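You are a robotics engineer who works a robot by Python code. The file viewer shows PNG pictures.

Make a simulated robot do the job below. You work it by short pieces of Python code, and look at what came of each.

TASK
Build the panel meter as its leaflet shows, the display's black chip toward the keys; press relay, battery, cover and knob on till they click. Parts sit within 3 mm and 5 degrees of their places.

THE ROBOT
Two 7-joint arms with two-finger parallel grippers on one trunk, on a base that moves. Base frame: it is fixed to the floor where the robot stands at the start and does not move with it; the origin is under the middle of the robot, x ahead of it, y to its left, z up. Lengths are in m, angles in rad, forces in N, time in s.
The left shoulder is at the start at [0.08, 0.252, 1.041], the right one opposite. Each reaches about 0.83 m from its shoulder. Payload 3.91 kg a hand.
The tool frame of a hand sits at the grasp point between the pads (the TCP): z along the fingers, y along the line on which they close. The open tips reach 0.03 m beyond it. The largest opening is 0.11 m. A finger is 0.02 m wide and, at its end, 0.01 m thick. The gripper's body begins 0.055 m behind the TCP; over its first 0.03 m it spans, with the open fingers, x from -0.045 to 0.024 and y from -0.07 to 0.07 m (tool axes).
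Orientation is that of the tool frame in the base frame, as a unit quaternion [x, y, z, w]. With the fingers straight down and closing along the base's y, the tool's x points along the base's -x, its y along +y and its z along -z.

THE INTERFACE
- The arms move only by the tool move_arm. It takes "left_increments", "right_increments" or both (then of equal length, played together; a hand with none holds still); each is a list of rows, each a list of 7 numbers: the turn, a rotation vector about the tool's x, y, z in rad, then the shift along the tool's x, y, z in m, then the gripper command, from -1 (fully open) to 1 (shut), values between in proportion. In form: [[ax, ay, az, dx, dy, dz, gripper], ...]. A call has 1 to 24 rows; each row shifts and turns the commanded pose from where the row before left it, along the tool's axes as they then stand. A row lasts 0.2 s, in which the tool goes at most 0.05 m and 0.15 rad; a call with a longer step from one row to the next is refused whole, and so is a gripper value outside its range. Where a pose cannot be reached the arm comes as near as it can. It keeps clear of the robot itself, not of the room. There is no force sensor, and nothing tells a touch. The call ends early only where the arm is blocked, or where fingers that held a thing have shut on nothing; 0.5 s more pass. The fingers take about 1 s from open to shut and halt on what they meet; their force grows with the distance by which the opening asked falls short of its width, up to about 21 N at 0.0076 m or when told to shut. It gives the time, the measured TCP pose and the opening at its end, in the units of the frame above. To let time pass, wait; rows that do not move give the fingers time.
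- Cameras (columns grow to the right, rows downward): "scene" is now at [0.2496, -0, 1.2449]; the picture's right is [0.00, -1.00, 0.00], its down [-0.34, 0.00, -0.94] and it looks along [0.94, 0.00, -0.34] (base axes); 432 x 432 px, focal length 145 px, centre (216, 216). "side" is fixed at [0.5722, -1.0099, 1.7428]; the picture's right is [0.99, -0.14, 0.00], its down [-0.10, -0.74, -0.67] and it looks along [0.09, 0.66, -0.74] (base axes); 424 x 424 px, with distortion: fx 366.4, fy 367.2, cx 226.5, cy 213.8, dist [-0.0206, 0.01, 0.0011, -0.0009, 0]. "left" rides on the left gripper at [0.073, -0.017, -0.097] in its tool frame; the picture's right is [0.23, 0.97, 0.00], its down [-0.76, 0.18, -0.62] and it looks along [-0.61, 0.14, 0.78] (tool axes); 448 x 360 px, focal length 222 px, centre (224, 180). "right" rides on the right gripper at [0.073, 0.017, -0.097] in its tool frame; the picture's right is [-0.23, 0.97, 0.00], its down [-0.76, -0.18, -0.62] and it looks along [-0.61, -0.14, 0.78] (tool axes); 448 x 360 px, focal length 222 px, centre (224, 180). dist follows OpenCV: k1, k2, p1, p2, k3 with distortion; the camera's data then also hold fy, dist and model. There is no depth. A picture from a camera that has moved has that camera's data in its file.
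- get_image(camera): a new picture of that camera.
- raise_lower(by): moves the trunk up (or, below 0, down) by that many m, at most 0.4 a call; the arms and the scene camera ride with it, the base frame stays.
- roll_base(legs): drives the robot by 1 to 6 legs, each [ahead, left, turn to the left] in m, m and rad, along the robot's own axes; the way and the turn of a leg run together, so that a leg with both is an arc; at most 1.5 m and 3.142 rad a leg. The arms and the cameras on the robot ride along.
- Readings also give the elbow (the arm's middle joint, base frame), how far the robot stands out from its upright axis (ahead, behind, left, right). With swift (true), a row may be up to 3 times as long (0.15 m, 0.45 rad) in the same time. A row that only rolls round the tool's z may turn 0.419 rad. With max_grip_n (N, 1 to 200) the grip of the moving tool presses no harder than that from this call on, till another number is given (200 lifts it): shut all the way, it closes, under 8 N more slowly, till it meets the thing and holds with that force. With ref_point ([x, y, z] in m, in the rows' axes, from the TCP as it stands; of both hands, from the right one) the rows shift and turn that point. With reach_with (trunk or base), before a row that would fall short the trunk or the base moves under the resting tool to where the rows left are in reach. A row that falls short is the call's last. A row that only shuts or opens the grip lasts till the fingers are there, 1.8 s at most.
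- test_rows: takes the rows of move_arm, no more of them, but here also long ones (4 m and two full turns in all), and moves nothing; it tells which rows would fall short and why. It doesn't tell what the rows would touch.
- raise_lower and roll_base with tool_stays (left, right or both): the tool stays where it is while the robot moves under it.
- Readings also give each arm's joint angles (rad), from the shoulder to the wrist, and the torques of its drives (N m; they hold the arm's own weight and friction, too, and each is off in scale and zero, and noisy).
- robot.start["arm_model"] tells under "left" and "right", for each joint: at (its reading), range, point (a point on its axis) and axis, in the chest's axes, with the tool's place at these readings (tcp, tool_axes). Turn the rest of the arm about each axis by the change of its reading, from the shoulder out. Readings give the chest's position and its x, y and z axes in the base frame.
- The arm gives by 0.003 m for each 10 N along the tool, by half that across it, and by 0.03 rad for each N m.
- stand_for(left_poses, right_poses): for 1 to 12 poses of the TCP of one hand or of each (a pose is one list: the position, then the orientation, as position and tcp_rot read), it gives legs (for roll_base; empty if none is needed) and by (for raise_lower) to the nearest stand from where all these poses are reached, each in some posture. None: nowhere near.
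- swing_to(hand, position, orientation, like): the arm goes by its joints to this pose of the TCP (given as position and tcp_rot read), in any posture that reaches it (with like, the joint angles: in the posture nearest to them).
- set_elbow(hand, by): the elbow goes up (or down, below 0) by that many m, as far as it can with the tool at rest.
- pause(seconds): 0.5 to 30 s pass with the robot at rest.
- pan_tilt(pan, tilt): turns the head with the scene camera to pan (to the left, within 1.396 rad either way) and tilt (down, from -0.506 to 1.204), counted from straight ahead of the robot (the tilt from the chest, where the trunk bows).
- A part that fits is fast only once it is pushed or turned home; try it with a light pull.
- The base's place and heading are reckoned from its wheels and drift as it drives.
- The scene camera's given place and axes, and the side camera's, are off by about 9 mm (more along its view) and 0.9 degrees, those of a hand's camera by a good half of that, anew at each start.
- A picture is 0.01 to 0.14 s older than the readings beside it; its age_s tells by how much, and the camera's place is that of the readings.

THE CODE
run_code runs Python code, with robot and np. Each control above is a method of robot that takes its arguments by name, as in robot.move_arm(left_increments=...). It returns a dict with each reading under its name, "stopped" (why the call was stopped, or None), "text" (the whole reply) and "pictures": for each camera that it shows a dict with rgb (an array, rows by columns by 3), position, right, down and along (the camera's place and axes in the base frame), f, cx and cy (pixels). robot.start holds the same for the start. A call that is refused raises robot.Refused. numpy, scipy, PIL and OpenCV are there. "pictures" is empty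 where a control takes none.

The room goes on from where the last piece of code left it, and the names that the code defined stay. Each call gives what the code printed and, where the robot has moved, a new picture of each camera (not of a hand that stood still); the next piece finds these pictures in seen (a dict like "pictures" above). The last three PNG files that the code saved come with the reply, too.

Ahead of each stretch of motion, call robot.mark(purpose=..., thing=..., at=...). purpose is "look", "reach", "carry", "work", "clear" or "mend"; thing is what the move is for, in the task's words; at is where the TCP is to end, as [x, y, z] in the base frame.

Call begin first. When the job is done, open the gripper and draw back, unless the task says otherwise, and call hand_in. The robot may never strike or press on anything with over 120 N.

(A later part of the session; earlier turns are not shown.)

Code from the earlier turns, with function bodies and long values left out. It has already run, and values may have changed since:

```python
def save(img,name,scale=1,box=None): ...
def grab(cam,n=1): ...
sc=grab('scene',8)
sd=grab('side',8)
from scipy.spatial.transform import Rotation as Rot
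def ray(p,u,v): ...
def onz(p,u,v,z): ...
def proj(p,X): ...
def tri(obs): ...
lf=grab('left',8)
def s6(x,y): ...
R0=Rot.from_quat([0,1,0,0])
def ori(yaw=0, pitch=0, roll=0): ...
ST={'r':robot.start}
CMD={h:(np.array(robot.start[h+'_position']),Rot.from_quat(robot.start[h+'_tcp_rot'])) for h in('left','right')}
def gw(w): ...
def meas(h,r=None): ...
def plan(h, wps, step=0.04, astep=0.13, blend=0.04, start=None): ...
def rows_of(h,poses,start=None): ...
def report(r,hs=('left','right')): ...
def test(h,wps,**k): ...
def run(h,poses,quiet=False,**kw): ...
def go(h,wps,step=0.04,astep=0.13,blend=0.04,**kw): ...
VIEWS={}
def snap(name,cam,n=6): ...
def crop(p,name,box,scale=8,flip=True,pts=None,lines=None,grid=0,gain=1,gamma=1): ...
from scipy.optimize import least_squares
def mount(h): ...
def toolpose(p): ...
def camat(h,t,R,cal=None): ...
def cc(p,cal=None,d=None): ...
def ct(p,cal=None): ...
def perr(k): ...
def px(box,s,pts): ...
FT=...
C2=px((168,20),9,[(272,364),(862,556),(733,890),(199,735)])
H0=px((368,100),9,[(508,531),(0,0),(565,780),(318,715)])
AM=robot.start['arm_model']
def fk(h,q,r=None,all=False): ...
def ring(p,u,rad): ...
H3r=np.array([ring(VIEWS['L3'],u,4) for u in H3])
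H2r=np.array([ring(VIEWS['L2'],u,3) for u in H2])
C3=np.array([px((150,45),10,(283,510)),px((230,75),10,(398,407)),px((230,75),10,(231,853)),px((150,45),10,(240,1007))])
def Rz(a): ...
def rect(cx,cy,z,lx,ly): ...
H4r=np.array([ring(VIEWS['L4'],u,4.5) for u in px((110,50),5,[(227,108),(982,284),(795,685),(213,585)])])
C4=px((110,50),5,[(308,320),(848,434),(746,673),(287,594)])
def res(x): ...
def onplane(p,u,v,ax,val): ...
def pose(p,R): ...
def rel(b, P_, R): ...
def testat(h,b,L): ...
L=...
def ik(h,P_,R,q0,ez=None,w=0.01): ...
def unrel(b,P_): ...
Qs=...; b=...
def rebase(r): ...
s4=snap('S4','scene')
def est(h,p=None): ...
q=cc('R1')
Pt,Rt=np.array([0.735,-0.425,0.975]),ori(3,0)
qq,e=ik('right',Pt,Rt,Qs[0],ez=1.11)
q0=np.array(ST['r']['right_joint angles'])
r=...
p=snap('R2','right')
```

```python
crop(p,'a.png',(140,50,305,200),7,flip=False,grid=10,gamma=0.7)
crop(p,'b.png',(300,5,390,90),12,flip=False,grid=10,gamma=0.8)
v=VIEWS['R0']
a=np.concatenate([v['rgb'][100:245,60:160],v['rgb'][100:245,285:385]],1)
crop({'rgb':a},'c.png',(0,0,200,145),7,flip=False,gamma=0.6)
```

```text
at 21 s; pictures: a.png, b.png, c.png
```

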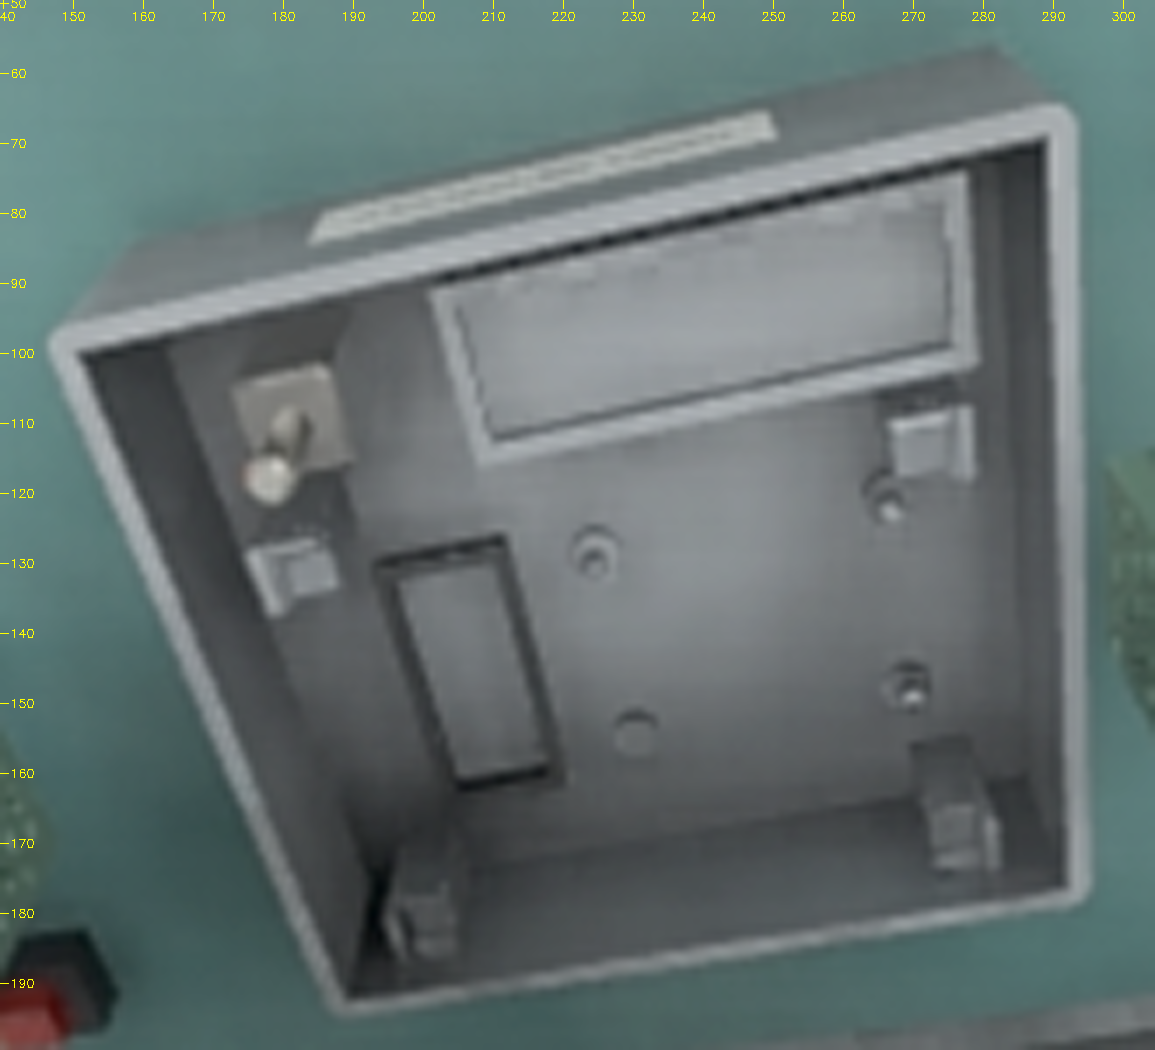

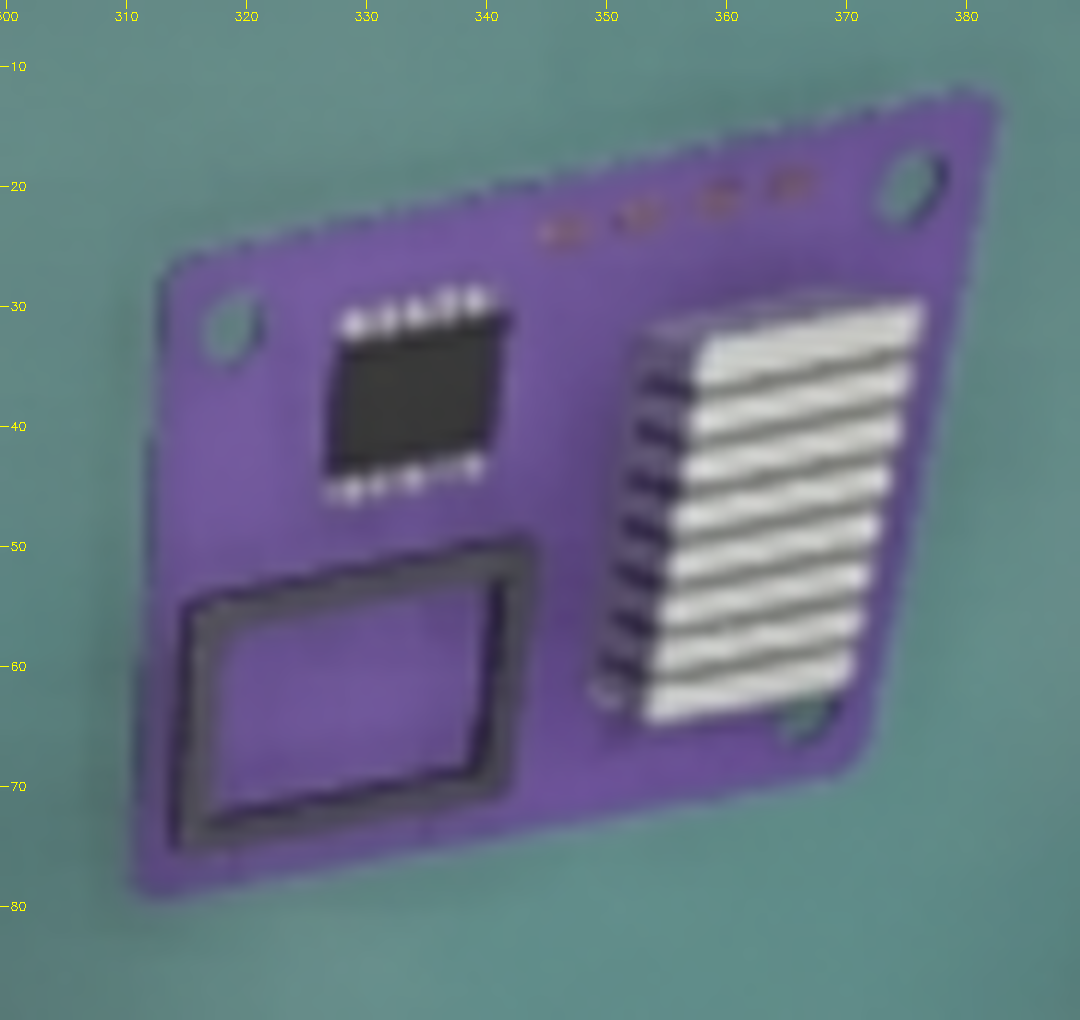

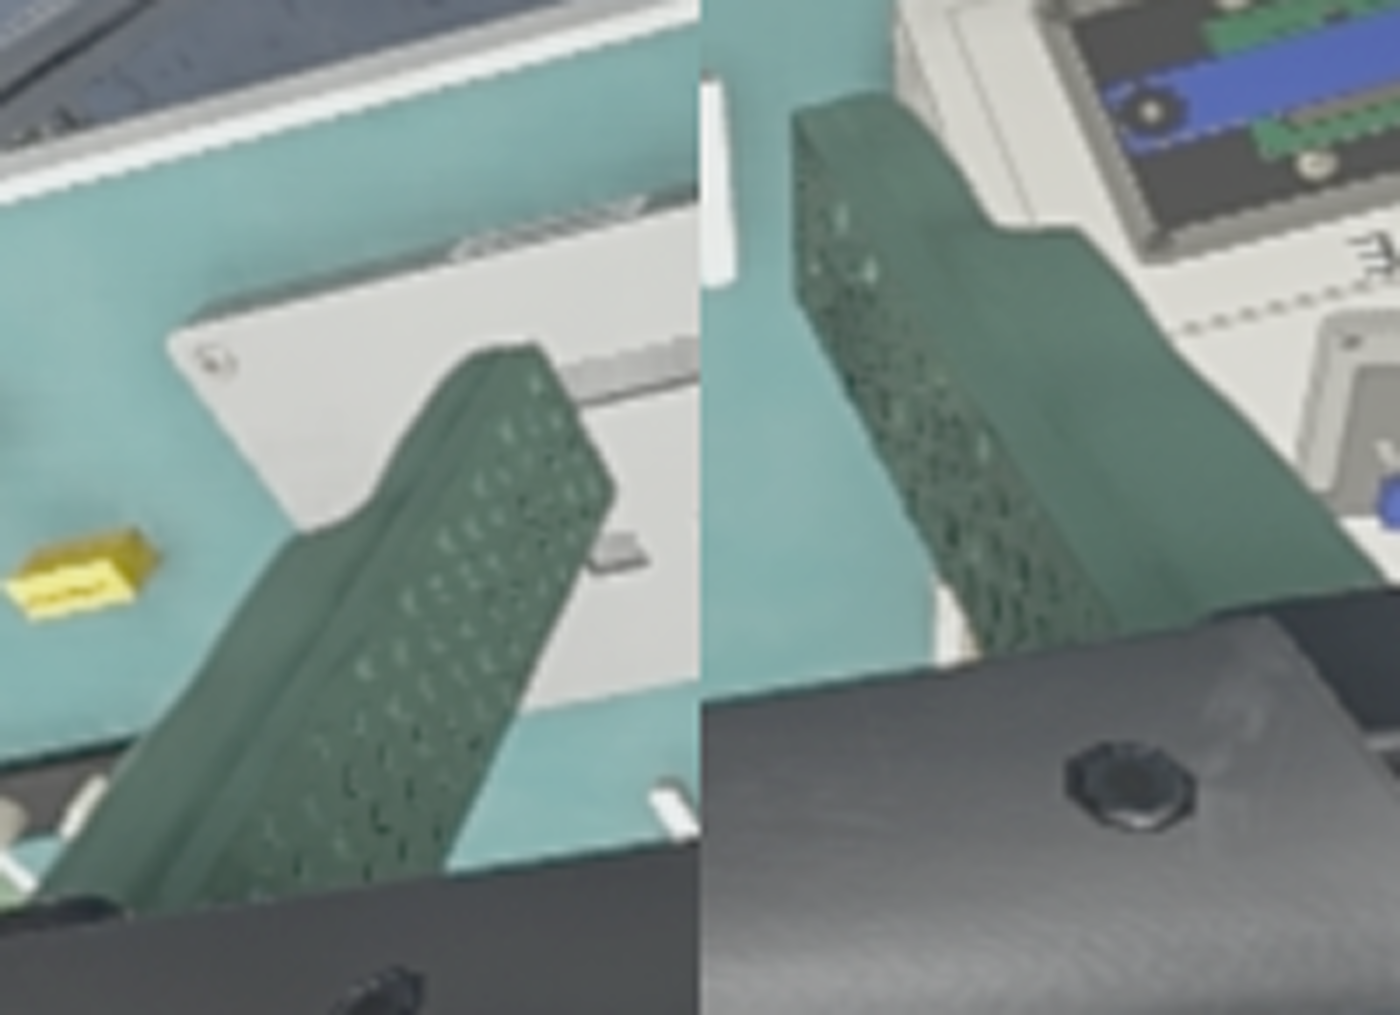

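```python
import re
from scipy.ndimage import map_coordinates, gaussian_filter
PN=[];PV=[];PM=[];PS=[];PI={}
def par(n,v,s):  # mm or deg
    if n in PI: i=PI[n];PV[i]=v;PM[i]=v;PS[i]=s
    else: PI[n]=len(PN);PN.append(n);PV.append(v);PM.append(v);PS.append(s)
def V(n): return PV[PI[n]]
SFX=['_x','_y','_z','_a','_b','_c']
def body(n,v,s):
    for k in range(6): par(n+SFX[k],float(v[k]),s[k])
def B(n,x=None):
    i=PI[n+'_x'];return np.array((PV if x is None else x)[i:i+6])
def rot3(a):
    a,b,c=np.radians(a);ca,sa,cb,sb,cc_,sc_=np.cos(a),np.sin(a),np.cos(b),np.sin(b),np.cos(c),np.sin(c)
    return np.array([[cc_,-sc_,0],[sc_,cc_,0],[0,0,1]])@np.array([[cb,0,sb],[0,1,0],[-sb,0,cb]])@np.array([[1,0,0],[0,ca,-sa],[0,sa,ca]])
def lin(e):
    ns=sorted(set(re.findall(r'[A-Za-z_]\w*',e)));z={n:0. for n in ns};c=np.array(eval(e,{},z),float)
    return c,[(PI[n],np.array(eval(e,{},{**z,n:1.}),float)-c) for n in ns]
def ev(e):
    c,t=lin(e);return c+sum((PV[i]*k for i,k in t),np.zeros(3))
PARENT={}  # body -> parent body; 'T' = level frame of the tool (x ahead, y left, z up when the fingers point down)
M0=R0.as_matrix()
def addview(k,sp=.55,sr=.05,parent=None):
    v=VIEWS[k]
    if v['cam'] in('left','right'):
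        t,R=toolpose(v);v['t0']=(t*.6+v['tcp']*.4)*1e3;v['R0']=Rot.concatenate([R,v['R']]).mean([.75,.25]).as_matrix()@M0.T
    body('v'+k,[0]*6,[sp]*3+[sr]*3)
def toolT(k,x=None):
    v=VIEWS[k];d=B('v'+k,x);return rot3(d[3:])@v['R0'],v['t0']+d[:3]
def bodyT(n,k=None,x=None):
    if n=='W':return np.eye(3),np.zeros(3)
    if n=='T':return toolT(k,x) if k else (np.eye(3),np.zeros(3))
    b=B(n,x);R,t=bodyT(PARENT.get(n,'W'),k,x);return R@rot3(b[3:]),R@b[:3]+t
MNT={h:mount(h) for h in('left','right')}
def camT(k,x=None):
    v=VIEWS[k];h=v['cam']
    if h in MNT:
        R,t=toolT(k,x);c=B('cal'+h,x);c0,M=MNT[h]
        return R@M0@rot3(c[3:])@M,t+R@M0@(c0*1e3+c[:3])
    d=B('v'+k,x);return rot3(d[3:])@np.stack([v['right'],v['down'],v['along']],1),np.array(v['position'])*1e3+d[:3]
def camd(k,n='W',x=None):
    C,c=camT(k,x);R,t=bodyT(n,k,x);C=R.T@C;v=VIEWS[k]
    q=dict(position=R.T@(c-t),right=C[:,0],down=C[:,1],along=C[:,2],f=v['f'],cx=v['cx']-.5,cy=v['cy']-.5,rgb=v['rgb'])
    if 'dist' in v:q['dist']=v['dist'];q['fy']=v['fy']
    return q
OBS={}  # (view,body) -> {key:(exprA,exprB or None,pixels,sigma)}
def pt(k,n,e,u,s=.4): OBS.setdefault((k,n),{})[e]=(e,None,np.array(u,float),s)
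def pts(k,n,box,sc_,L,s=.4):
    for e,u in L: pt(k,n,e,px(box,sc_,u),s)
def ln(k,n,a,b,U,s=.25): OBS.setdefault((k,n),{})[a+'|'+b]=(a,b,np.array(U,float),s)
SDV={}
def solve(it=6,show=2.5):
    G=[];N=len(PV)
    for (k,n),O in OBS.items():
        Pp=[o for o in O.values() if o[1] is None];Ll=[o for o in O.values() if o[1] is not None]
        E=[o[0] for o in Pp]+[o[0] for o in Ll]+[o[1] for o in Ll]
        if not E: continue
        C=np.zeros((len(E),3));A=np.zeros((len(E),3,N))
        for j,e in enumerate(E):
            C[j],t=lin(e)
            for i,kk in t:A[j,:,i]=kk
        ids=np.nonzero(np.abs(A).sum((0,1)))[0];dep=set(ids)
        bs=['v'+k]+(['cal'+VIEWS[k]['cam']] if VIEWS[k]['cam'] in MNT else []);m=n
        while m not in('W','T'):bs.append(m);m=PARENT.get(m,'W')
        for b in bs:dep|=set(range(PI[b+'_x'],PI[b+'_x']+6))
        def f(x,k=k,n=n,C=C,A=A[:,:,ids],ids=ids,U=np.array([o[2] for o in Pp]).reshape(-1,2),S=np.array([o[3] for o in Pp]),UL=np.array([o[2] for o in Ll]).reshape(-1,2,2),SL=np.array([o[3] for o in Ll])):
            u=proj(camd(k,n,x),C+A@x[ids]);a=len(U);b=len(UL)
            d=u[a+b:]-u[a:a+b];nn=np.c_[-d[:,1],d[:,0]]/np.linalg.norm(d,axis=1)[:,None]
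            return np.r_[((u[:a]-U)/S[:,None]).ravel(),(np.einsum('ijk,ik->ij',UL-u[a:a+b,None],nn)/SL[:,None]).ravel()]
        G.append((f,sorted(dep),(k,n),[o[0] for o in Pp]+[o[0]+'|'+o[1] for o in Ll]))
    x=np.array(PV,float);ps=np.array(PS,float)
    for _ in range(it):
        H=np.diag(1/ps**2);g=(x-PM)/ps**2;tot=0;cnt=0
        for f,dep,_k,_e in G:
            r0=f(x);J=np.zeros((len(r0),len(dep)))
            for j,i in enumerate(dep):
                x[i]+=1e-4;J[:,j]=(f(x)-r0)/1e-4;x[i]-=1e-4
            w=1/np.maximum(1,np.abs(r0)/1.5) if _>1 else np.ones(len(r0))
            H[np.ix_(dep,dep)]+=J.T@(J*w[:,None]);g[dep]+=J.T@(w*r0);tot+=r0@r0;cnt+=len(r0)
        x-=np.linalg.solve(H,g)
    PV[:]=[float(a) for a in x];SDV['C']=np.linalg.inv(H);SDV['s']=np.sqrt(np.diag(SDV['C']));print('rms',round(np.sqrt(tot/cnt),2),cnt)
    for f,dep,k,E in G:
        for e,r_ in zip(E,f(x).reshape(-1,2)):
            if np.abs(r_).max()>show:print('  big',k,e,r_.round(1))
def show(*names):
    o=[]
    for n in ' '.join(names).split():
        if n in PI:o.append('%s=%.2f(%.2f)'%(n,V(n),SDV['s'][PI[n]]))
        else:print(n,B(n).round(2),'+-',SDV['s'][PI[n+'_x']:PI[n+'_x']+6].round(2))
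    if o:print(' '.join(o))
def boxe(x0,x1,y0,y1,z):
    c=['%s,%s,%s'%(a,b,z) for a,b in((x0,y0),(x0,y1),(x1,y1),(x1,y0))]
    return [(c[i],c[(i+1)%4]) for i in range(4)]  # front, left, back, right
def findedge(k,n,a,b,rng=1.5,t0=.12,t1=.88,pol=0,s=.25,add=True,col=None):
    q=camd(k,n);u=proj(q,[ev(a),ev(b)]);d=u[1]-u[0];Ln=np.linalg.norm(d);nn=np.array([-d[1],d[0]])/Ln
    im=np.asarray(q['rgb'],float);ts=np.linspace(t0,t1,max(6,int(Ln*(t1-t0))));of=np.arange(-rng-1.5,rng+1.51,.1)
    P_=u[0]+ts[:,None,None]*d+of[None,:,None]*nn
    I=np.stack([map_coordinates(im[:,:,c],[P_[...,1],P_[...,0]],order=3,mode='nearest') for c in range(3)],-1)
    g=np.gradient(I,axis=1)*10
    best=None;tt=np.linspace(-1,1,len(ts));ii=np.nonzero(np.abs(of)<=rng+1e-6)[0]
    for sl in (np.arange(-12,13,1) if Ln*(t1-t0)>14 else [0]):
        m=np.mean([g[j,np.clip(ii+int(round(sl*tt[j])),0,len(of)-1)] for j in range(len(ts))],0)
        m=m@np.array(col) if col is not None else (np.linalg.norm(m,axis=1) if pol==0 else pol*m.sum(1)/1.73)
        m=gaussian_filter(m,3,mode='nearest');j=m.argmax()
        if best is None or m[j]>best[0]:best=(m[j],of[ii[j]],sl*.1,j in(0,len(ii)-1))
    if best[3] or best[0]<3: 
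        OBS.get((k,n),{}).pop(a+'|'+b,None);return None
    U=[u[0]+t0*d+(best[1]-best[2])*nn,u[0]+t1*d+(best[1]+best[2])*nn]
    if Ln*(t1-t0)<=14: U=[np.mean(U,0)]*2;s*=1.5
    if add:ln(k,n,a,b,U,s)
    return round(best[0]),round(best[1],1),round(best[2],1)
def edges(k,n,E,**kw): print(k,n,[(lambda z:z and tuple(float(a) for a in z))(findedge(k,n,a,b,**kw)) for a,b in E])
def over(k,items,name,box,scale,**kw):
    Ls=[];Ps=[]
    for n,E in items:
        q=camd(k,n)
        for e in E:
            if isinstance(e,str):Ps.append(proj(q,ev(e))[0])
            else:Ls.append(proj(q,[ev(a) for a in e]))
    crop(VIEWS[k],name,box,scale,flip=False,grid=10,pts=Ps,lines=Ls,**kw)
for h in MNT: body('cal'+h,[0]*6,[3.5]*3+[.35]*3)
par('fw',9.9,.3);par('fz',30,.3);par('fo',0,.3)
for k in('R0','R1','R2','L2','L3'):addview(k)
pts('R0','T',(60,100),7,[('-fw,-55-fo,-fz',(540,340)),('fw,-55-fo,-fz',(617,492))],.6)
pts('R0','T',(185,100),7,[('-fw,55+fo,-fz',(790,112)),('fw,55+fo,-fz',(797,298))],.6)
for X,u in FT['left']:
    pt('L2' if abs(X[1])>.05 else 'L3','T','%sfw,%s(%g+fo),-fz'%('-' if X[0]>0 else '','-' if X[1]<0 else '',abs(X[1])*1e3),u,.6)
solve();show('calleft calright fw fz fo')
q=camd('R2')
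for n,u,z in[('FRo',(45,335),882),('FLo',(1076,97),882),('BLo',(1089,902),882),('BRo',(335,1020),882),('FLb',(997,43),848),('FRb',(135,243),848),('pinFR',(596,553),855),('pinFL',(886,499),855),('pinBL',(909,686),855),('rest',(636,734),855)]:print(n,onz(q,*px((140,50),7,u),z))
for n,u,z in[('FR',(160,265),850),('FL',(1005,80),850),('BL',(868,770),850),('BR',(130,903),850),('hFR',(233,328),850),('hFL',(913,187),850),('sFR',(700,337),858),('sFL',(925,298),858),('sBL',(848,683),858),('sBR',(642,724),858)]:print(n,onz(q,*px((300,5),12,u),z))
a=np.concatenate([np.concatenate([VIEWS['R2']['rgb'][y-18:y+18,x-18:x+18] for x,y in[(57,252),(113,244),(271,222),(346,212)]],1),np.concatenate([VIEWS['L2']['rgb'][y-18:y+18,x-18:x+18] for x,y in[(44,228),(137,240),(325,263),(391,271)]],1)],0)
crop({'rgb':a},'a.png',(0,0,144,72),10,flip=False,gamma=0.55)
crop(VIEWS['R1'],'b.png',(195,145,335,215),10,flip=False,grid=10,gamma=0.7)
crop(sd,'c.png',(228,220,303,292),14,flip=False,grid=10,gamma=0.8)
```

```text
rms 0.48 22
calleft [-2.41  2.76  1.84 -0.34 -0.08  0.47] +- [0.85 0.91 0.92 0.29 0.33 0.2 ]
calright [ 1.03  5.02 -7.23  0.16 -0.03 -0.48] +- [0.92 1.01 0.99 0.3  0.33 0.22]
fw=9.61(0.13) fz=30.04(0.30) fo=0.06(0.27)
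FRo [ 713.3517 -486.0456  882.    ]
FLo [ 707.0258 -358.8861  882.    ]
BLo [ 826.9581 -353.518   882.    ]
BRo [ 832.44   -480.8015  882.    ]
FLb [ 706.7427 -361.0602  848.    ]
FRb [ 712.204  -482.0524  848.    ]
pinFR [ 766.5902 -424.4399  855.    ]
pinFL [ 764.9882 -379.3308  855.    ]
pinBL [ 798.4944 -377.1025  855.    ]
rest [ 800.4053 -423.0871  855.    ]
FR [ 688.387  -335.4139  850.    ]
FL [ 687.1235 -279.161   850.    ]
BL [ 731.2331 -277.8328  850.    ]
BR [ 731.8725 -334.3061  850.    ]
hFR [ 693.0963 -329.929   850.    ]
hFL [ 692.3963 -283.852   850.    ]
sFR [ 697.8289 -300.5597  858.    ]
sFL [ 698.0093 -285.7368  858.    ]
sBL [ 722.2782 -285.2467  858.    ]
sBR [ 722.6667 -299.8366  858.    ]
at 21 s; pictures: a.png, b.png, c.png
```

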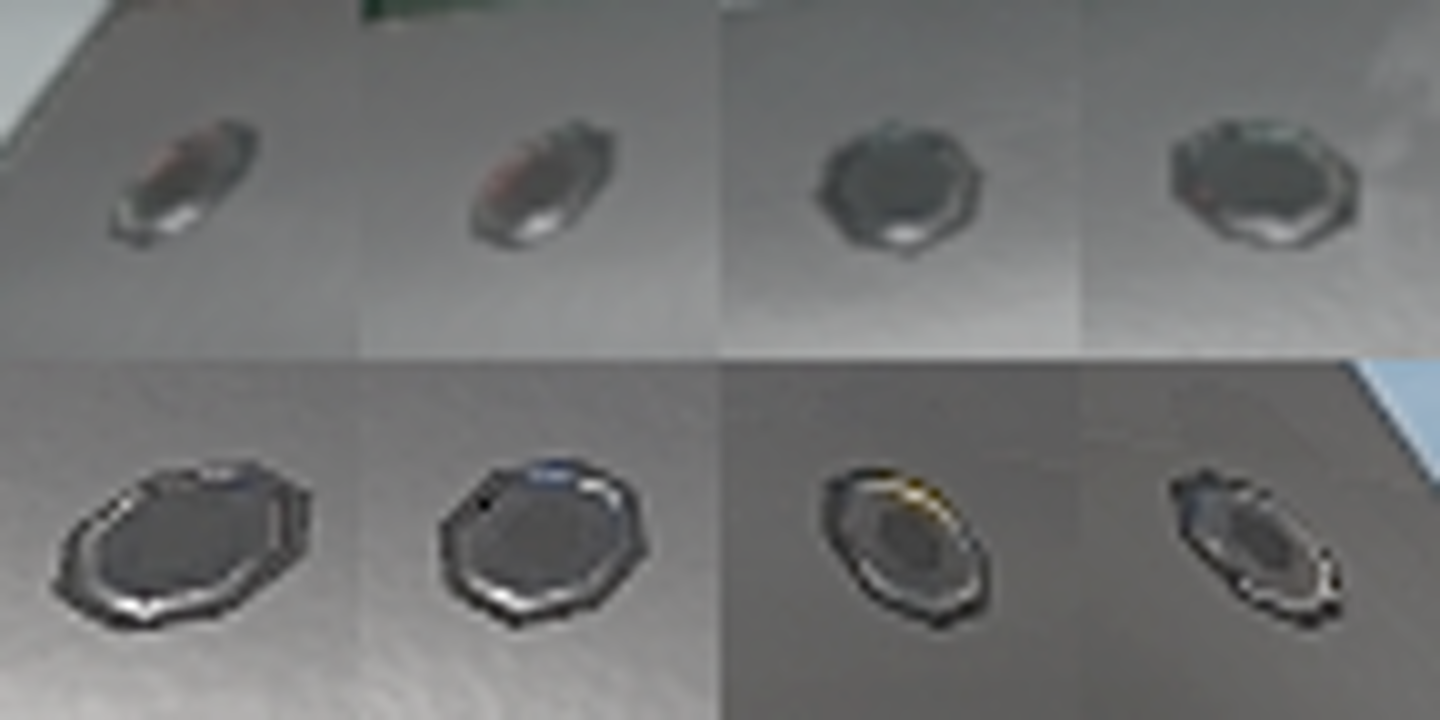

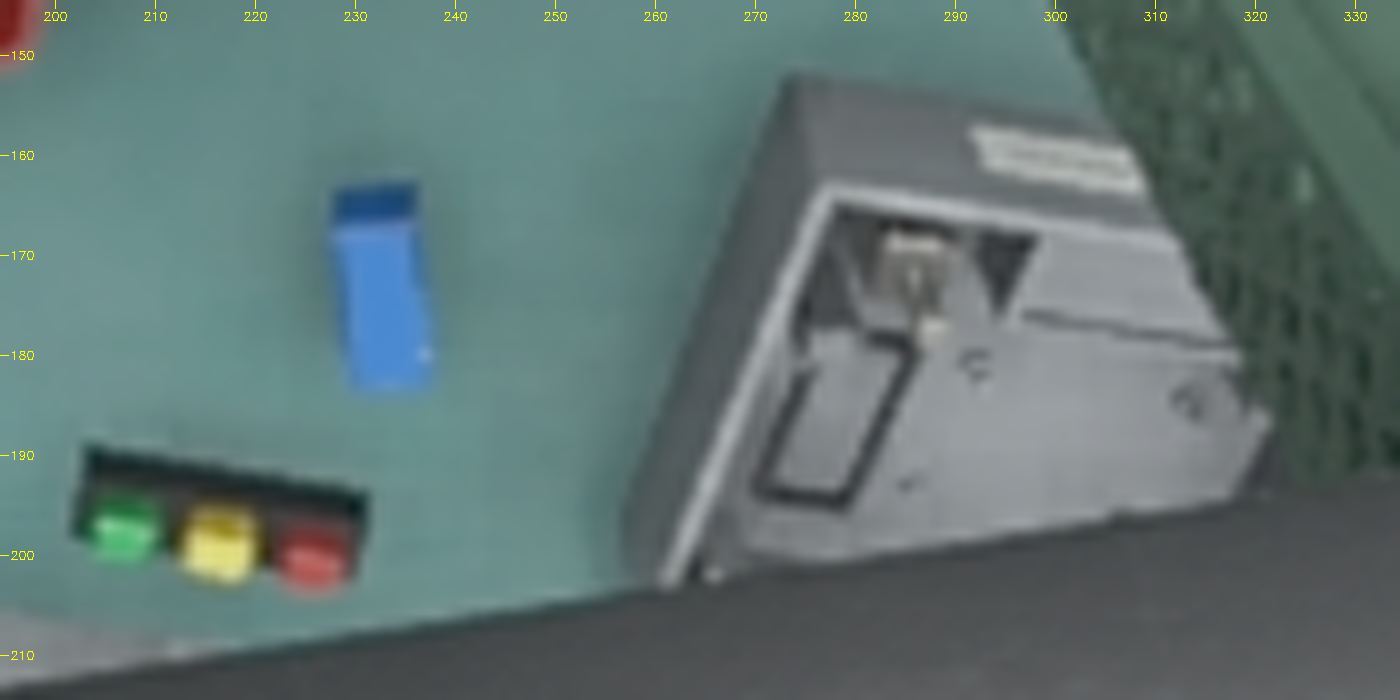

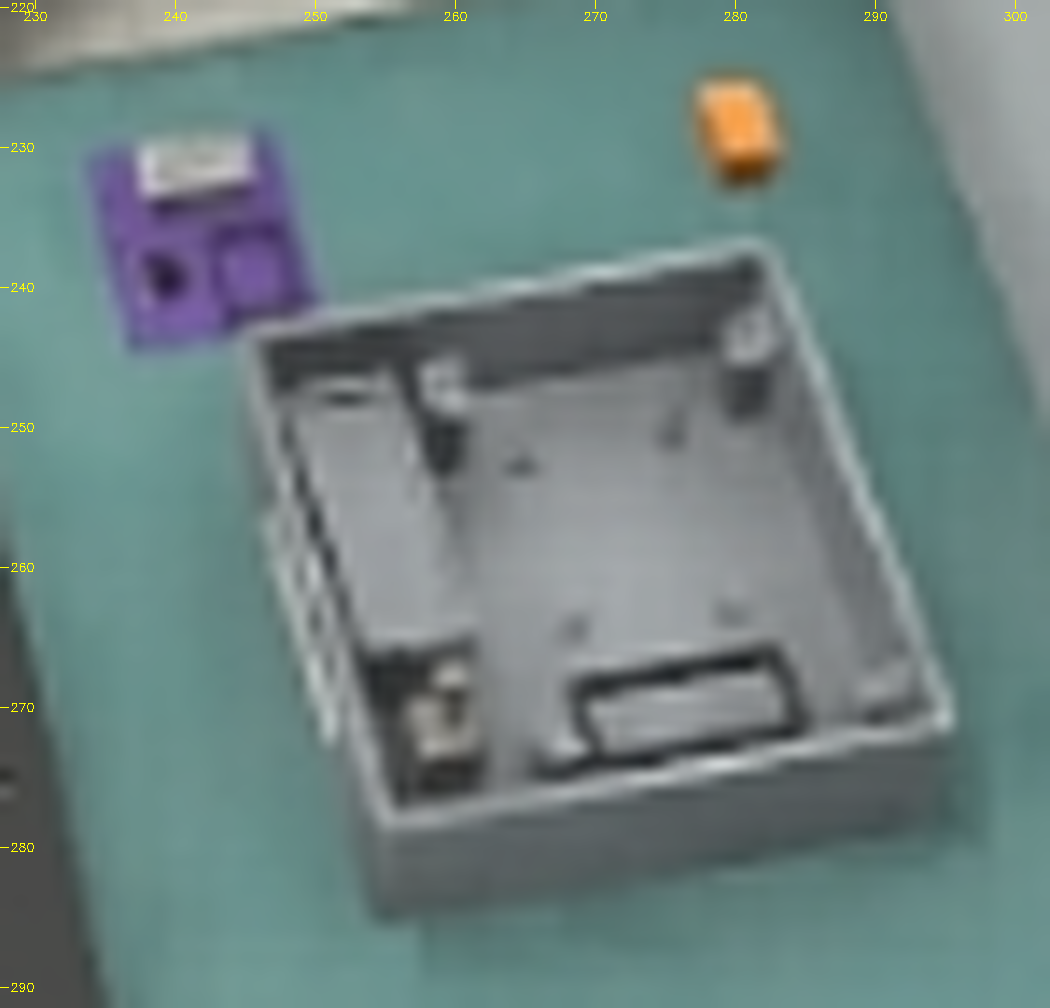

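```python
for n,v_,s_ in[('scx',-22,5),('scz',62,5),('sy1',-46,5),('sy2',-25,5),('sy3',25,5),('sy4',46,5)]:par(n,v_,s_)
for k,cs,us in[('R2',[(57,252),(113,244),(271,222),(346,212)],[(185,182),(184,185),(179,187),(184,184)]),('L2',[(44,228),(137,240),(325,263),(391,271)],[(186,185),(183,181),(186,186),(177,186)])]:
    for i,(c,u) in enumerate(zip(cs,us)):pt(k,'T','scx,sy%d,scz'%(i+1),px((c[0]-18,c[1]-18),10,u),.4)
# display
for k in('L0','L4','L6'):addview(k)
body('Dp',[501.8,493.1,850,0,0,-3.86],[5,5,5,.02,.02,3])
for n,v_ in dict(dhx=31.8,dhy=43.4,lx0=-13.8,lx1=25,ly=32.1,lz=7).items():par(n,v_,3)
DH=['-dhx,-dhy,0','-dhx,dhy,0','dhx,dhy,0','dhx,-dhy,0'];DC=['lx0,-ly,lz','lx0,ly,lz','lx1,ly,lz','lx1,-ly,lz']
for k,H,C in(('L2',H2r,C2),('L3',H3r,C3),('L4',H4r,C4)):
    for i in range(4):pt(k,'Dp',DH[i],H[i],.12);pt(k,'Dp',DC[i],C[i],.4)
for i in(0,2,3):pt('L0','Dp',DH[i],H0[i],.5)
# housing
body('H',[769,-420,848,0,0,2.7],[10,10,3,.02,.02,3])
for n,v_,s_ in[('hx',58.5,5),('hy',62,5),('hh',36,5),('hw',3,1),('hf',3,1),('px0',12,8),('py0',18,8),('pdx',17,3),('pdy',23,3),('pz',6,2),('pzt',11,3),
 ('bx0',18,8),('by0',-25,8),('bdx',19,4),('bdy',8,3),('bw',2.5,1),('bz',7,3),('kx0',-40,8),('ky0',16,8),('kdx',10,4),('kdy',33,5),('kw',2.5,1),('kz',26,6),
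 ('dx0',13,8),('dy0',0,3),('ddx',36,3),('ddy',47,3),('dw',2.5,1),('dzt',27,6),('dz',24,6),('sx',-36,8),('sy',-42,8),('sz',46,8),('szb',26,8)]:par(n,v_,s_)
sd['cam']='side';VIEWS['D0']=sd;addview('D0',12,1.)
pts('R2','H',(140,50),7,[('-hx,-hy,hh',(43,336)),('-hx,hy,hh',(1076,97)),('hx,hy,hh',(1089,902)),('hx,-hy,hh',(335,1020))],.8)
pts('R2','H',(140,50),7,[('-hx+hw,-hy+hw,hh',(78,356)),('-hx+hw,hy-hw,hh',(1048,136)),('hx-hw,hy-hw,hh',(1068,885)),('hx-hw,-hy+hw,hh',(348,997)),('px0-pdx,py0-pdy,pz',(596,553)),('px0-pdx,py0+pdy,pz',(886,499)),('px0+pdx,py0+pdy,pz',(909,686)),('px0+pdx,py0-pdy,pz',(636,736)),('px0-pdx,py0+pdy,pzt',(891,512)),('px0+pdx,py0+pdy,pzt',(912,696)),('px0-pdx,py0-pdy,pzt',(595,565)),('sx,sy,sz',(267,480)),('sx,sy,szb',(293,421)),
 ('dx0-ddx-dw,dy0+ddy+dw,dzt',(972,405)),('dx0-ddx-dw,dy0-ddy-dw,dzt',(247,551)),('dx0+ddx+dw,dy0+ddy+dw,dzt',(1000,866)),('kx0+kdx+kw,ky0-kdy-kw,kz',(480,467)),('kx0+kdx+kw,ky0+kdy+kw,kz',(977,364)),('kx0+kdx,ky0-kdy,kz',(494,444)),('kx0+kdx,ky0+kdy,kz',(955,347)),
 ('bx0-bdx,by0-bdy,bz',(397,578)),('bx0-bdx,by0+bdy,bz',(494,560)),('bx0+bdx+bw,by0+bdy+bw,bz',(567,783)),('bx0+bdx+bw,by0-bdy-bw,bz',(447,800))],.5)
pts('R1','H',(195,145),10,[('-hx,-hy,hh',(821,181)),('-hx,-hy,0',(787,72)),('sx,sy,sz',(933,329)),('px0-pdx,py0-pdy,pz',(974,364)),('px0-pdx,py0+pdy,pz',(1188,402)),('bx0+bdx+bw,by0+bdy+bw,bz',(847,517)),('bx0+bdx+bw,by0-bdy-bw,bz',(750,500))],.5)
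pts('D0','H',(228,220),14,[('-hx+hw/2,-hy+hw/2,hh',(386,822)),('-hx+hw/2,hy-hw/2,hh',(248,337)),('hx-hw/2,hy-hw/2,hh',(762,245)),('hx-hw/2,-hy+hw/2,hh',(950,722)),('-hx,-hy,0',(372,922)),('sx,sy,sz',(453,675)),('dx0-ddx,dy0+ddy,dzt',(432,370)),('dx0+ddx,dy0+ddy,dzt',(760,318)),('bx0-bdx-bw/2,by0+bdy+bw/2,bz',(578,685)),('bx0+bdx+bw/2,by0+bdy+bw/2,bz',(772,652)),('bx0+bdx+bw/2,by0-bdy-bw/2,bz',(800,727))],.5)
# board
body('Bd',[709.5,-306.5,848,0,0,1.4],[10,10,3,.05,.05,3])
for n,v_,s_ in[('ox',22,3),('oy',28,3),('ot',1.6,.3),('qx0',-12,3),('qx1',12,3),('qy0',6,3),('qy1',21,3),('qz',10,3),('rx0',10,4),('ry0',-13,4),('rdx',7,2),('rdy',10,2),('rw',2,.7),('rz',5,2)]:par(n,v_,s_)
pts('R2','Bd',(300,5),12,[('-pdx,-pdy,ot',(235,329)),('-pdx,pdy,ot',(914,187)),('qx0,qy0,qz',(700,337)),('qx0,qy1,qz',(925,298)),('qx1,qy1,qz',(848,683)),('qx1,qy0,qz',(642,724)),('rx0+rdx+rw,ry0-rdy-rw,rz',(180,858)),('rx0+rdx+rw,ry0+rdy+rw,rz',(512,795)),('rx0-rdx-rw,ry0+rdy+rw,rz',(538,537)),('rx0-rdx-rw,ry0-rdy-rw,rz',(195,610)),('rx0+rdx,ry0+rdy,rz',(490,778)),('rx0-rdx,ry0-rdy,rz',(220,632))],.4)
pts('D0','Bd',(228,220),14,[('-ox,-oy,ot',(127,355)),('-ox,oy,ot',(85,157)),('ox,oy,ot',(272,127)),('(qx0+qx1)/2,(qy0+qy1)/2,qz',(195,168))],.5)
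solve()
E_rim=boxe('-hx','hx','-hy','hy','hh');E_in=boxe('-hx+hw','hx-hw','-hy+hw','hy-hw','hh');E_bot=boxe('-hx','hx','-hy','hy','0')
E_bd=boxe('-ox','ox','-oy','oy','ot');E_hs=boxe('qx0','qx1','qy0','qy1','qz')
E_ko=boxe('kx0-kdx-kw','kx0+kdx+kw','ky0-kdy-kw','ky0+kdy+kw','kz');E_ki=boxe('kx0-kdx','kx0+kdx','ky0-kdy','ky0+kdy','kz')
E_bo=boxe('bx0-bdx-bw','bx0+bdx+bw','by0-bdy-bw','by0+bdy+bw','bz');E_bi=boxe('bx0-bdx','bx0+bdx','by0-bdy','by0+bdy','bz')
E_ro=boxe('rx0-rdx-rw','rx0+rdx+rw','ry0-rdy-rw','ry0+rdy+rw','rz');E_ri=boxe('rx0-rdx','rx0+rdx','ry0-rdy','ry0+rdy','rz')
E_do=boxe('dx0-ddx-dw','dx0+ddx+dw','dy0-ddy-dw','dy0+ddy+dw','dzt')
edges('R2','H',E_rim+E_in);edges('R2','H',E_bot[:1],s=.5);edges('R2','Bd',E_bd+E_hs)
solve();show('calleft calright H Bd Dp fw fz fo scx scz sy1 sy2 sy3 sy4');show('hx hy hh hw px0 py0 pdx pdy pz pzt bx0 by0 bdx bdy bw bz kx0 ky0 kdx kdy kw kz dx0 dy0 ddx ddy dzt sx sy sz szb');show('ox oy qx0 qx1 qy0 qy1 qz rx0 ry0 rdx rdy rw rz dhx dhy')
```

```text
rms 0.41 216
R2 H [(73.0, -0.4, 0.0), (60.0, 0.1, 0.0), None, (64.0, -0.4, 0.0), (127.0, -0.4, 0.1), (82.0, 0.0, 0.0), (53.0, -0.5, 0.1), (79.0, -0.4, 0.1)]
R2 H [None]
R2 Bd [(22.0, 0.0, 0.3), (27.0, 0.9, 0.1), (27.0, 0.0, 0.2), (28.0, -0.3, 0.1), (101.0, 0.3, 0.2), (81.0, 0.0, 0.0), (116.0, -0.1, 0.0), (99.0, 0.2, 0.0)]
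rms 0.45 246
calleft [-1.91  2.78  2.18 -0.37 -0.3   0.53] +- [0.44 0.29 0.73 0.07 0.11 0.09]
calright [ 0.57  5.54 -7.26  0.38  0.12 -0.5 ] +- [0.48 0.51 0.78 0.12 0.13 0.13]
H [ 767.96 -420.08  848.44   -0.     -0.      2.66] +- [0.94 0.62 1.52 0.02 0.02 0.14]
Bd [ 709.42 -307.29  847.73    0.     -0.      0.85] +- [0.91 1.16 2.03 0.05 0.05 0.22]
Dp [502.17 493.23 850.34   0.    -0.    -3.75] +- [0.63 0.37 1.2  0.02 0.02 0.09]
fw=9.62(0.13) fz=30.04(0.30) fo=0.04(0.26) scx=-23.33(0.54) scz=62.60(0.68) sy1=-44.78(0.48) sy2=-24.54(0.30) sy3=24.64(0.38) sy4=44.85(0.56)
hx=58.86(0.38) hy=62.92(0.41) hh=36.31(1.22) hw=3.28(0.12) px0=16.29(0.77) py0=17.96(0.25) pdx=16.93(0.20) pdy=22.99(0.22) pz=4.33(1.25) pzt=8.56(1.41) bx0=16.16(0.65) by0=-28.78(0.34) bdx=20.08(0.38) bdy=7.93(0.36) bw=2.74(0.47) bz=6.46(1.28) kx0=-39.55(3.99) ky0=18.19(0.27) kdx=10.11(3.61) kdy=31.15(0.94) kw=2.71(0.34) kz=25.79(5.72) dx0=16.00(1.11) dy0=0.12(0.34) ddx=36.19(0.80) ddy=47.89(0.95) dzt=29.13(2.06) sx=-38.80(0.63) sy=-38.29(0.45) sz=47.29(1.42) szb=27.81(1.94)
ox=22.04(0.22) oy=28.18(0.28) qx0=-11.44(0.43) qx1=12.87(0.67) qy0=6.54(1.07) qy1=20.99(1.22) qz=10.30(2.24) rx0=9.16(0.55) ry0=-12.67(0.77) rdx=7.03(0.23) rdy=10.65(0.25) rw=1.81(0.22) rz=5.00(1.95) dhx=31.82(0.18) dhy=43.35(0.25)
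at 21 s; pictures: none, as the robot has not moved
```

```python
crop(VIEWS['S5'],'a.png',(135,80,275,255),6,flip=False,grid=10)
crop(VIEWS['R1'],'b.png',(348,120,448,230),9,flip=False,grid=10)
crop(sd,'c.png',(195,135,305,245),9,flip=False,grid=10)
q=camd('R2','T')
print(onplane(q,367,188,0,-23),onplane(q,13,287,0,-23),onplane(q,400,247,0,-23))
q=camd('L2','T')
print(onplane(q,27,198,0,-23),onplane(q,397,250,0,-23),onplane(q,441,315,0,-23))
t,R=toolpose(lf)
for u in[(233,160),(374,160),(218,174),(389,173),(218,141),(393,141),(218,91),(410,91),(250,70),(364,70)]:print(u,(onplane(sc,*u,0,t[0]-.0233)-t)*1e3)
```

```text
[-23.      53.9827  54.6141] [-23.     -52.8091  73.1272] [-23.      51.703   74.3787]
[-23.     -53.4768  54.4149] [-23.      53.0624  54.4213] [-23.      52.5798  73.1265]
(233, 160) [-23.3     47.161   59.3677]
(374, 160) [-23.3    -31.2415  59.3677]
(218, 174) [-23.3     55.4662  51.8738]
(389, 173) [-23.3    -42.4264  52.4249]
(218, 141) [-23.3     55.5465  68.8264]
(393, 141) [-23.3    -37.842   68.8264]
(218, 91) [-23.3     55.6487  90.4255]
(410, 91) [-23.3    -36.9916  90.4255]
(250, 70) [-23.3     40.8435  98.3103]
(364, 70) [-23.3    -12.0333  98.3103]
at 21 s; pictures: a.png, b.png, c.png
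```

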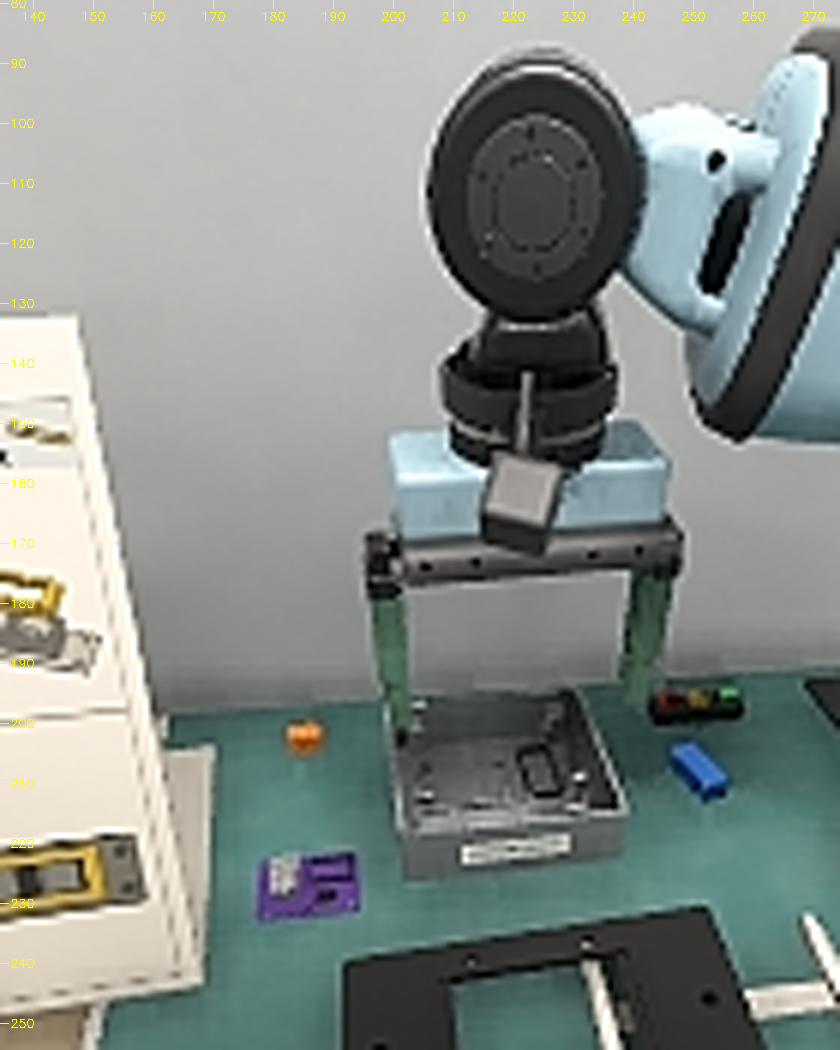

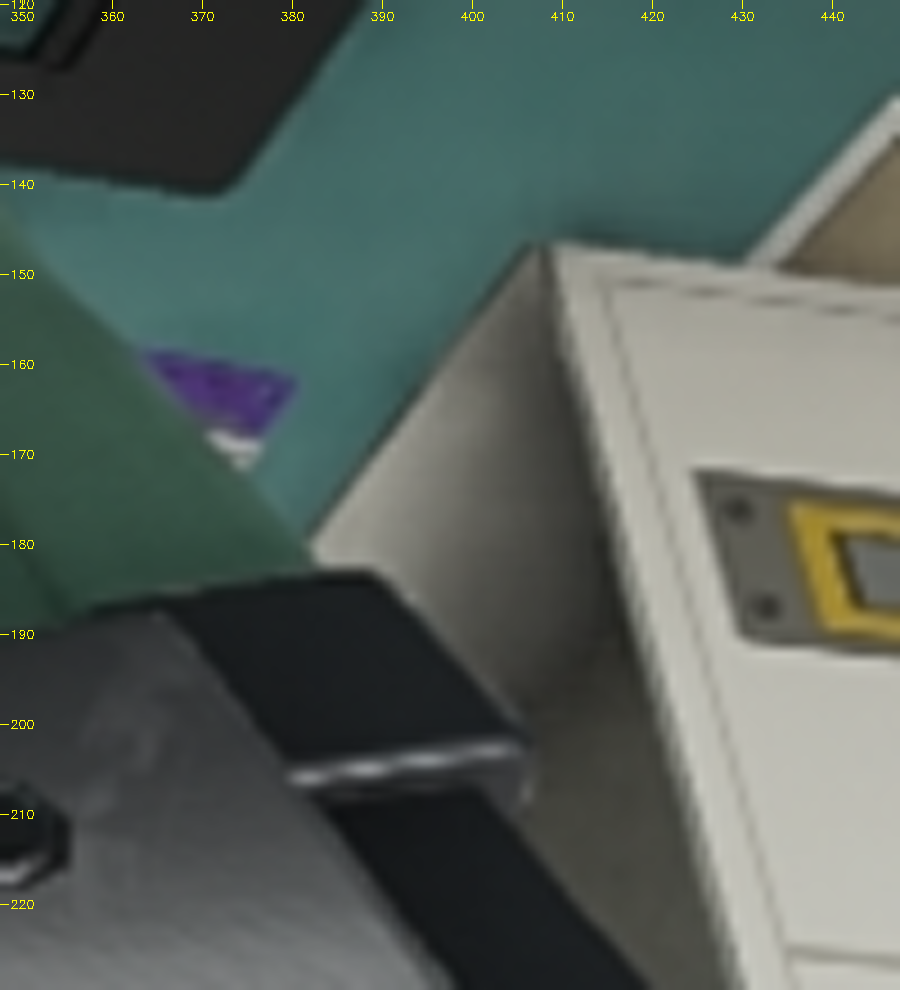

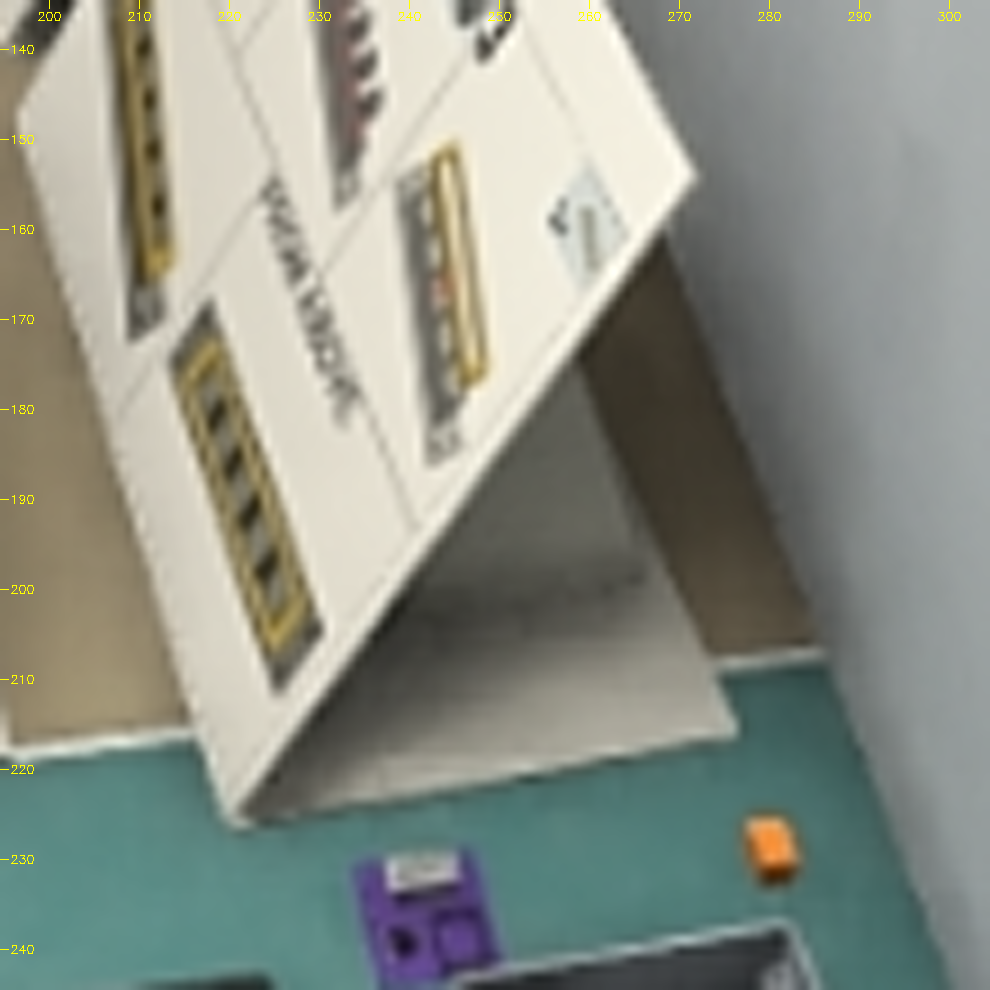

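```python
q1,q2,qd=camd('R1'),camd('R2'),camd('D0')
print('foot',onz(q1,407,146.5,851),onz(q2,418,0,851),onz(q2,384,157.5,851))
print('foot side',onz(qd,*px((195,135),9,(232,828)),851),onz(qd,*px((195,135),9,(738,732)),851))
print('top',tri([(qd,*px((195,135),9,(697,176))),({**s4,'position':s4['position']*1e3},147.5,132)]))
print('wall',onz(q2,440,177.5,848.5),onz(q2,310,192,848.5),onz(q2,130,213.5,848.5),onz(qd,286.5,207,848.5),onz(qd,359,397,848.5))
print('relay',onz(qd,*px((228,220),14,(738,122)),860),'keys',onz(q1,216.5,199,866),onz(qd,*s6(705,520),866),'batt',onz(q1,232.8,175,860))
print('cover',[onz(qd,*s6(*u),856) for u in[(552,773),(808,703),(943,1003),(665,1085)]])
crop(VIEWS['R1'],'a.png',(95,125,195,210),11,flip=False,grid=10,gamma=.6)
crop(VIEWS['R2'],'b.png',(0,125,170,235),8,flip=False,grid=10,gamma=.6)
crop(sd,'c.png',(270,285,360,402),9,flip=False,grid=10,gamma=.7)
```

```text
foot [ 646.9355 -257.8699  851.    ] [ 683.6638 -255.3041  851.    ] [ 836.2227 -240.9858  851.    ]
foot side [ 647.6166 -257.4389  851.    ] [ 835.9515 -241.0814  851.    ]
top (array([ 798.1563, -245.5523, 1113.8333]), [0.4394, 0.4394])
wall [ 882.2152 -159.0798  848.5   ] [ 881.713 -323.995  848.5  ] [ 883.8585 -589.8085  848.5   ] [ 879.2509 -205.1054  848.5   ] [ 890.7502 -807.369   848.5   ]
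relay [ 832.2524 -301.5811  860.    ] keys [ 836.7839 -565.2076  866.    ] [ 839.0917 -564.0813  866.    ] batt [ 773.0268 -546.6068  860.    ]
cover [array([ 745.7987, -661.5076,  856.    ]), array([ 860.1434, -648.7466,  856.    ]), array([ 872.6179, -773.3763,  856.    ]), array([ 758.3423, -785.4883,  856.    ])]
at 21 s; pictures: a.png, b.png, c.png
```

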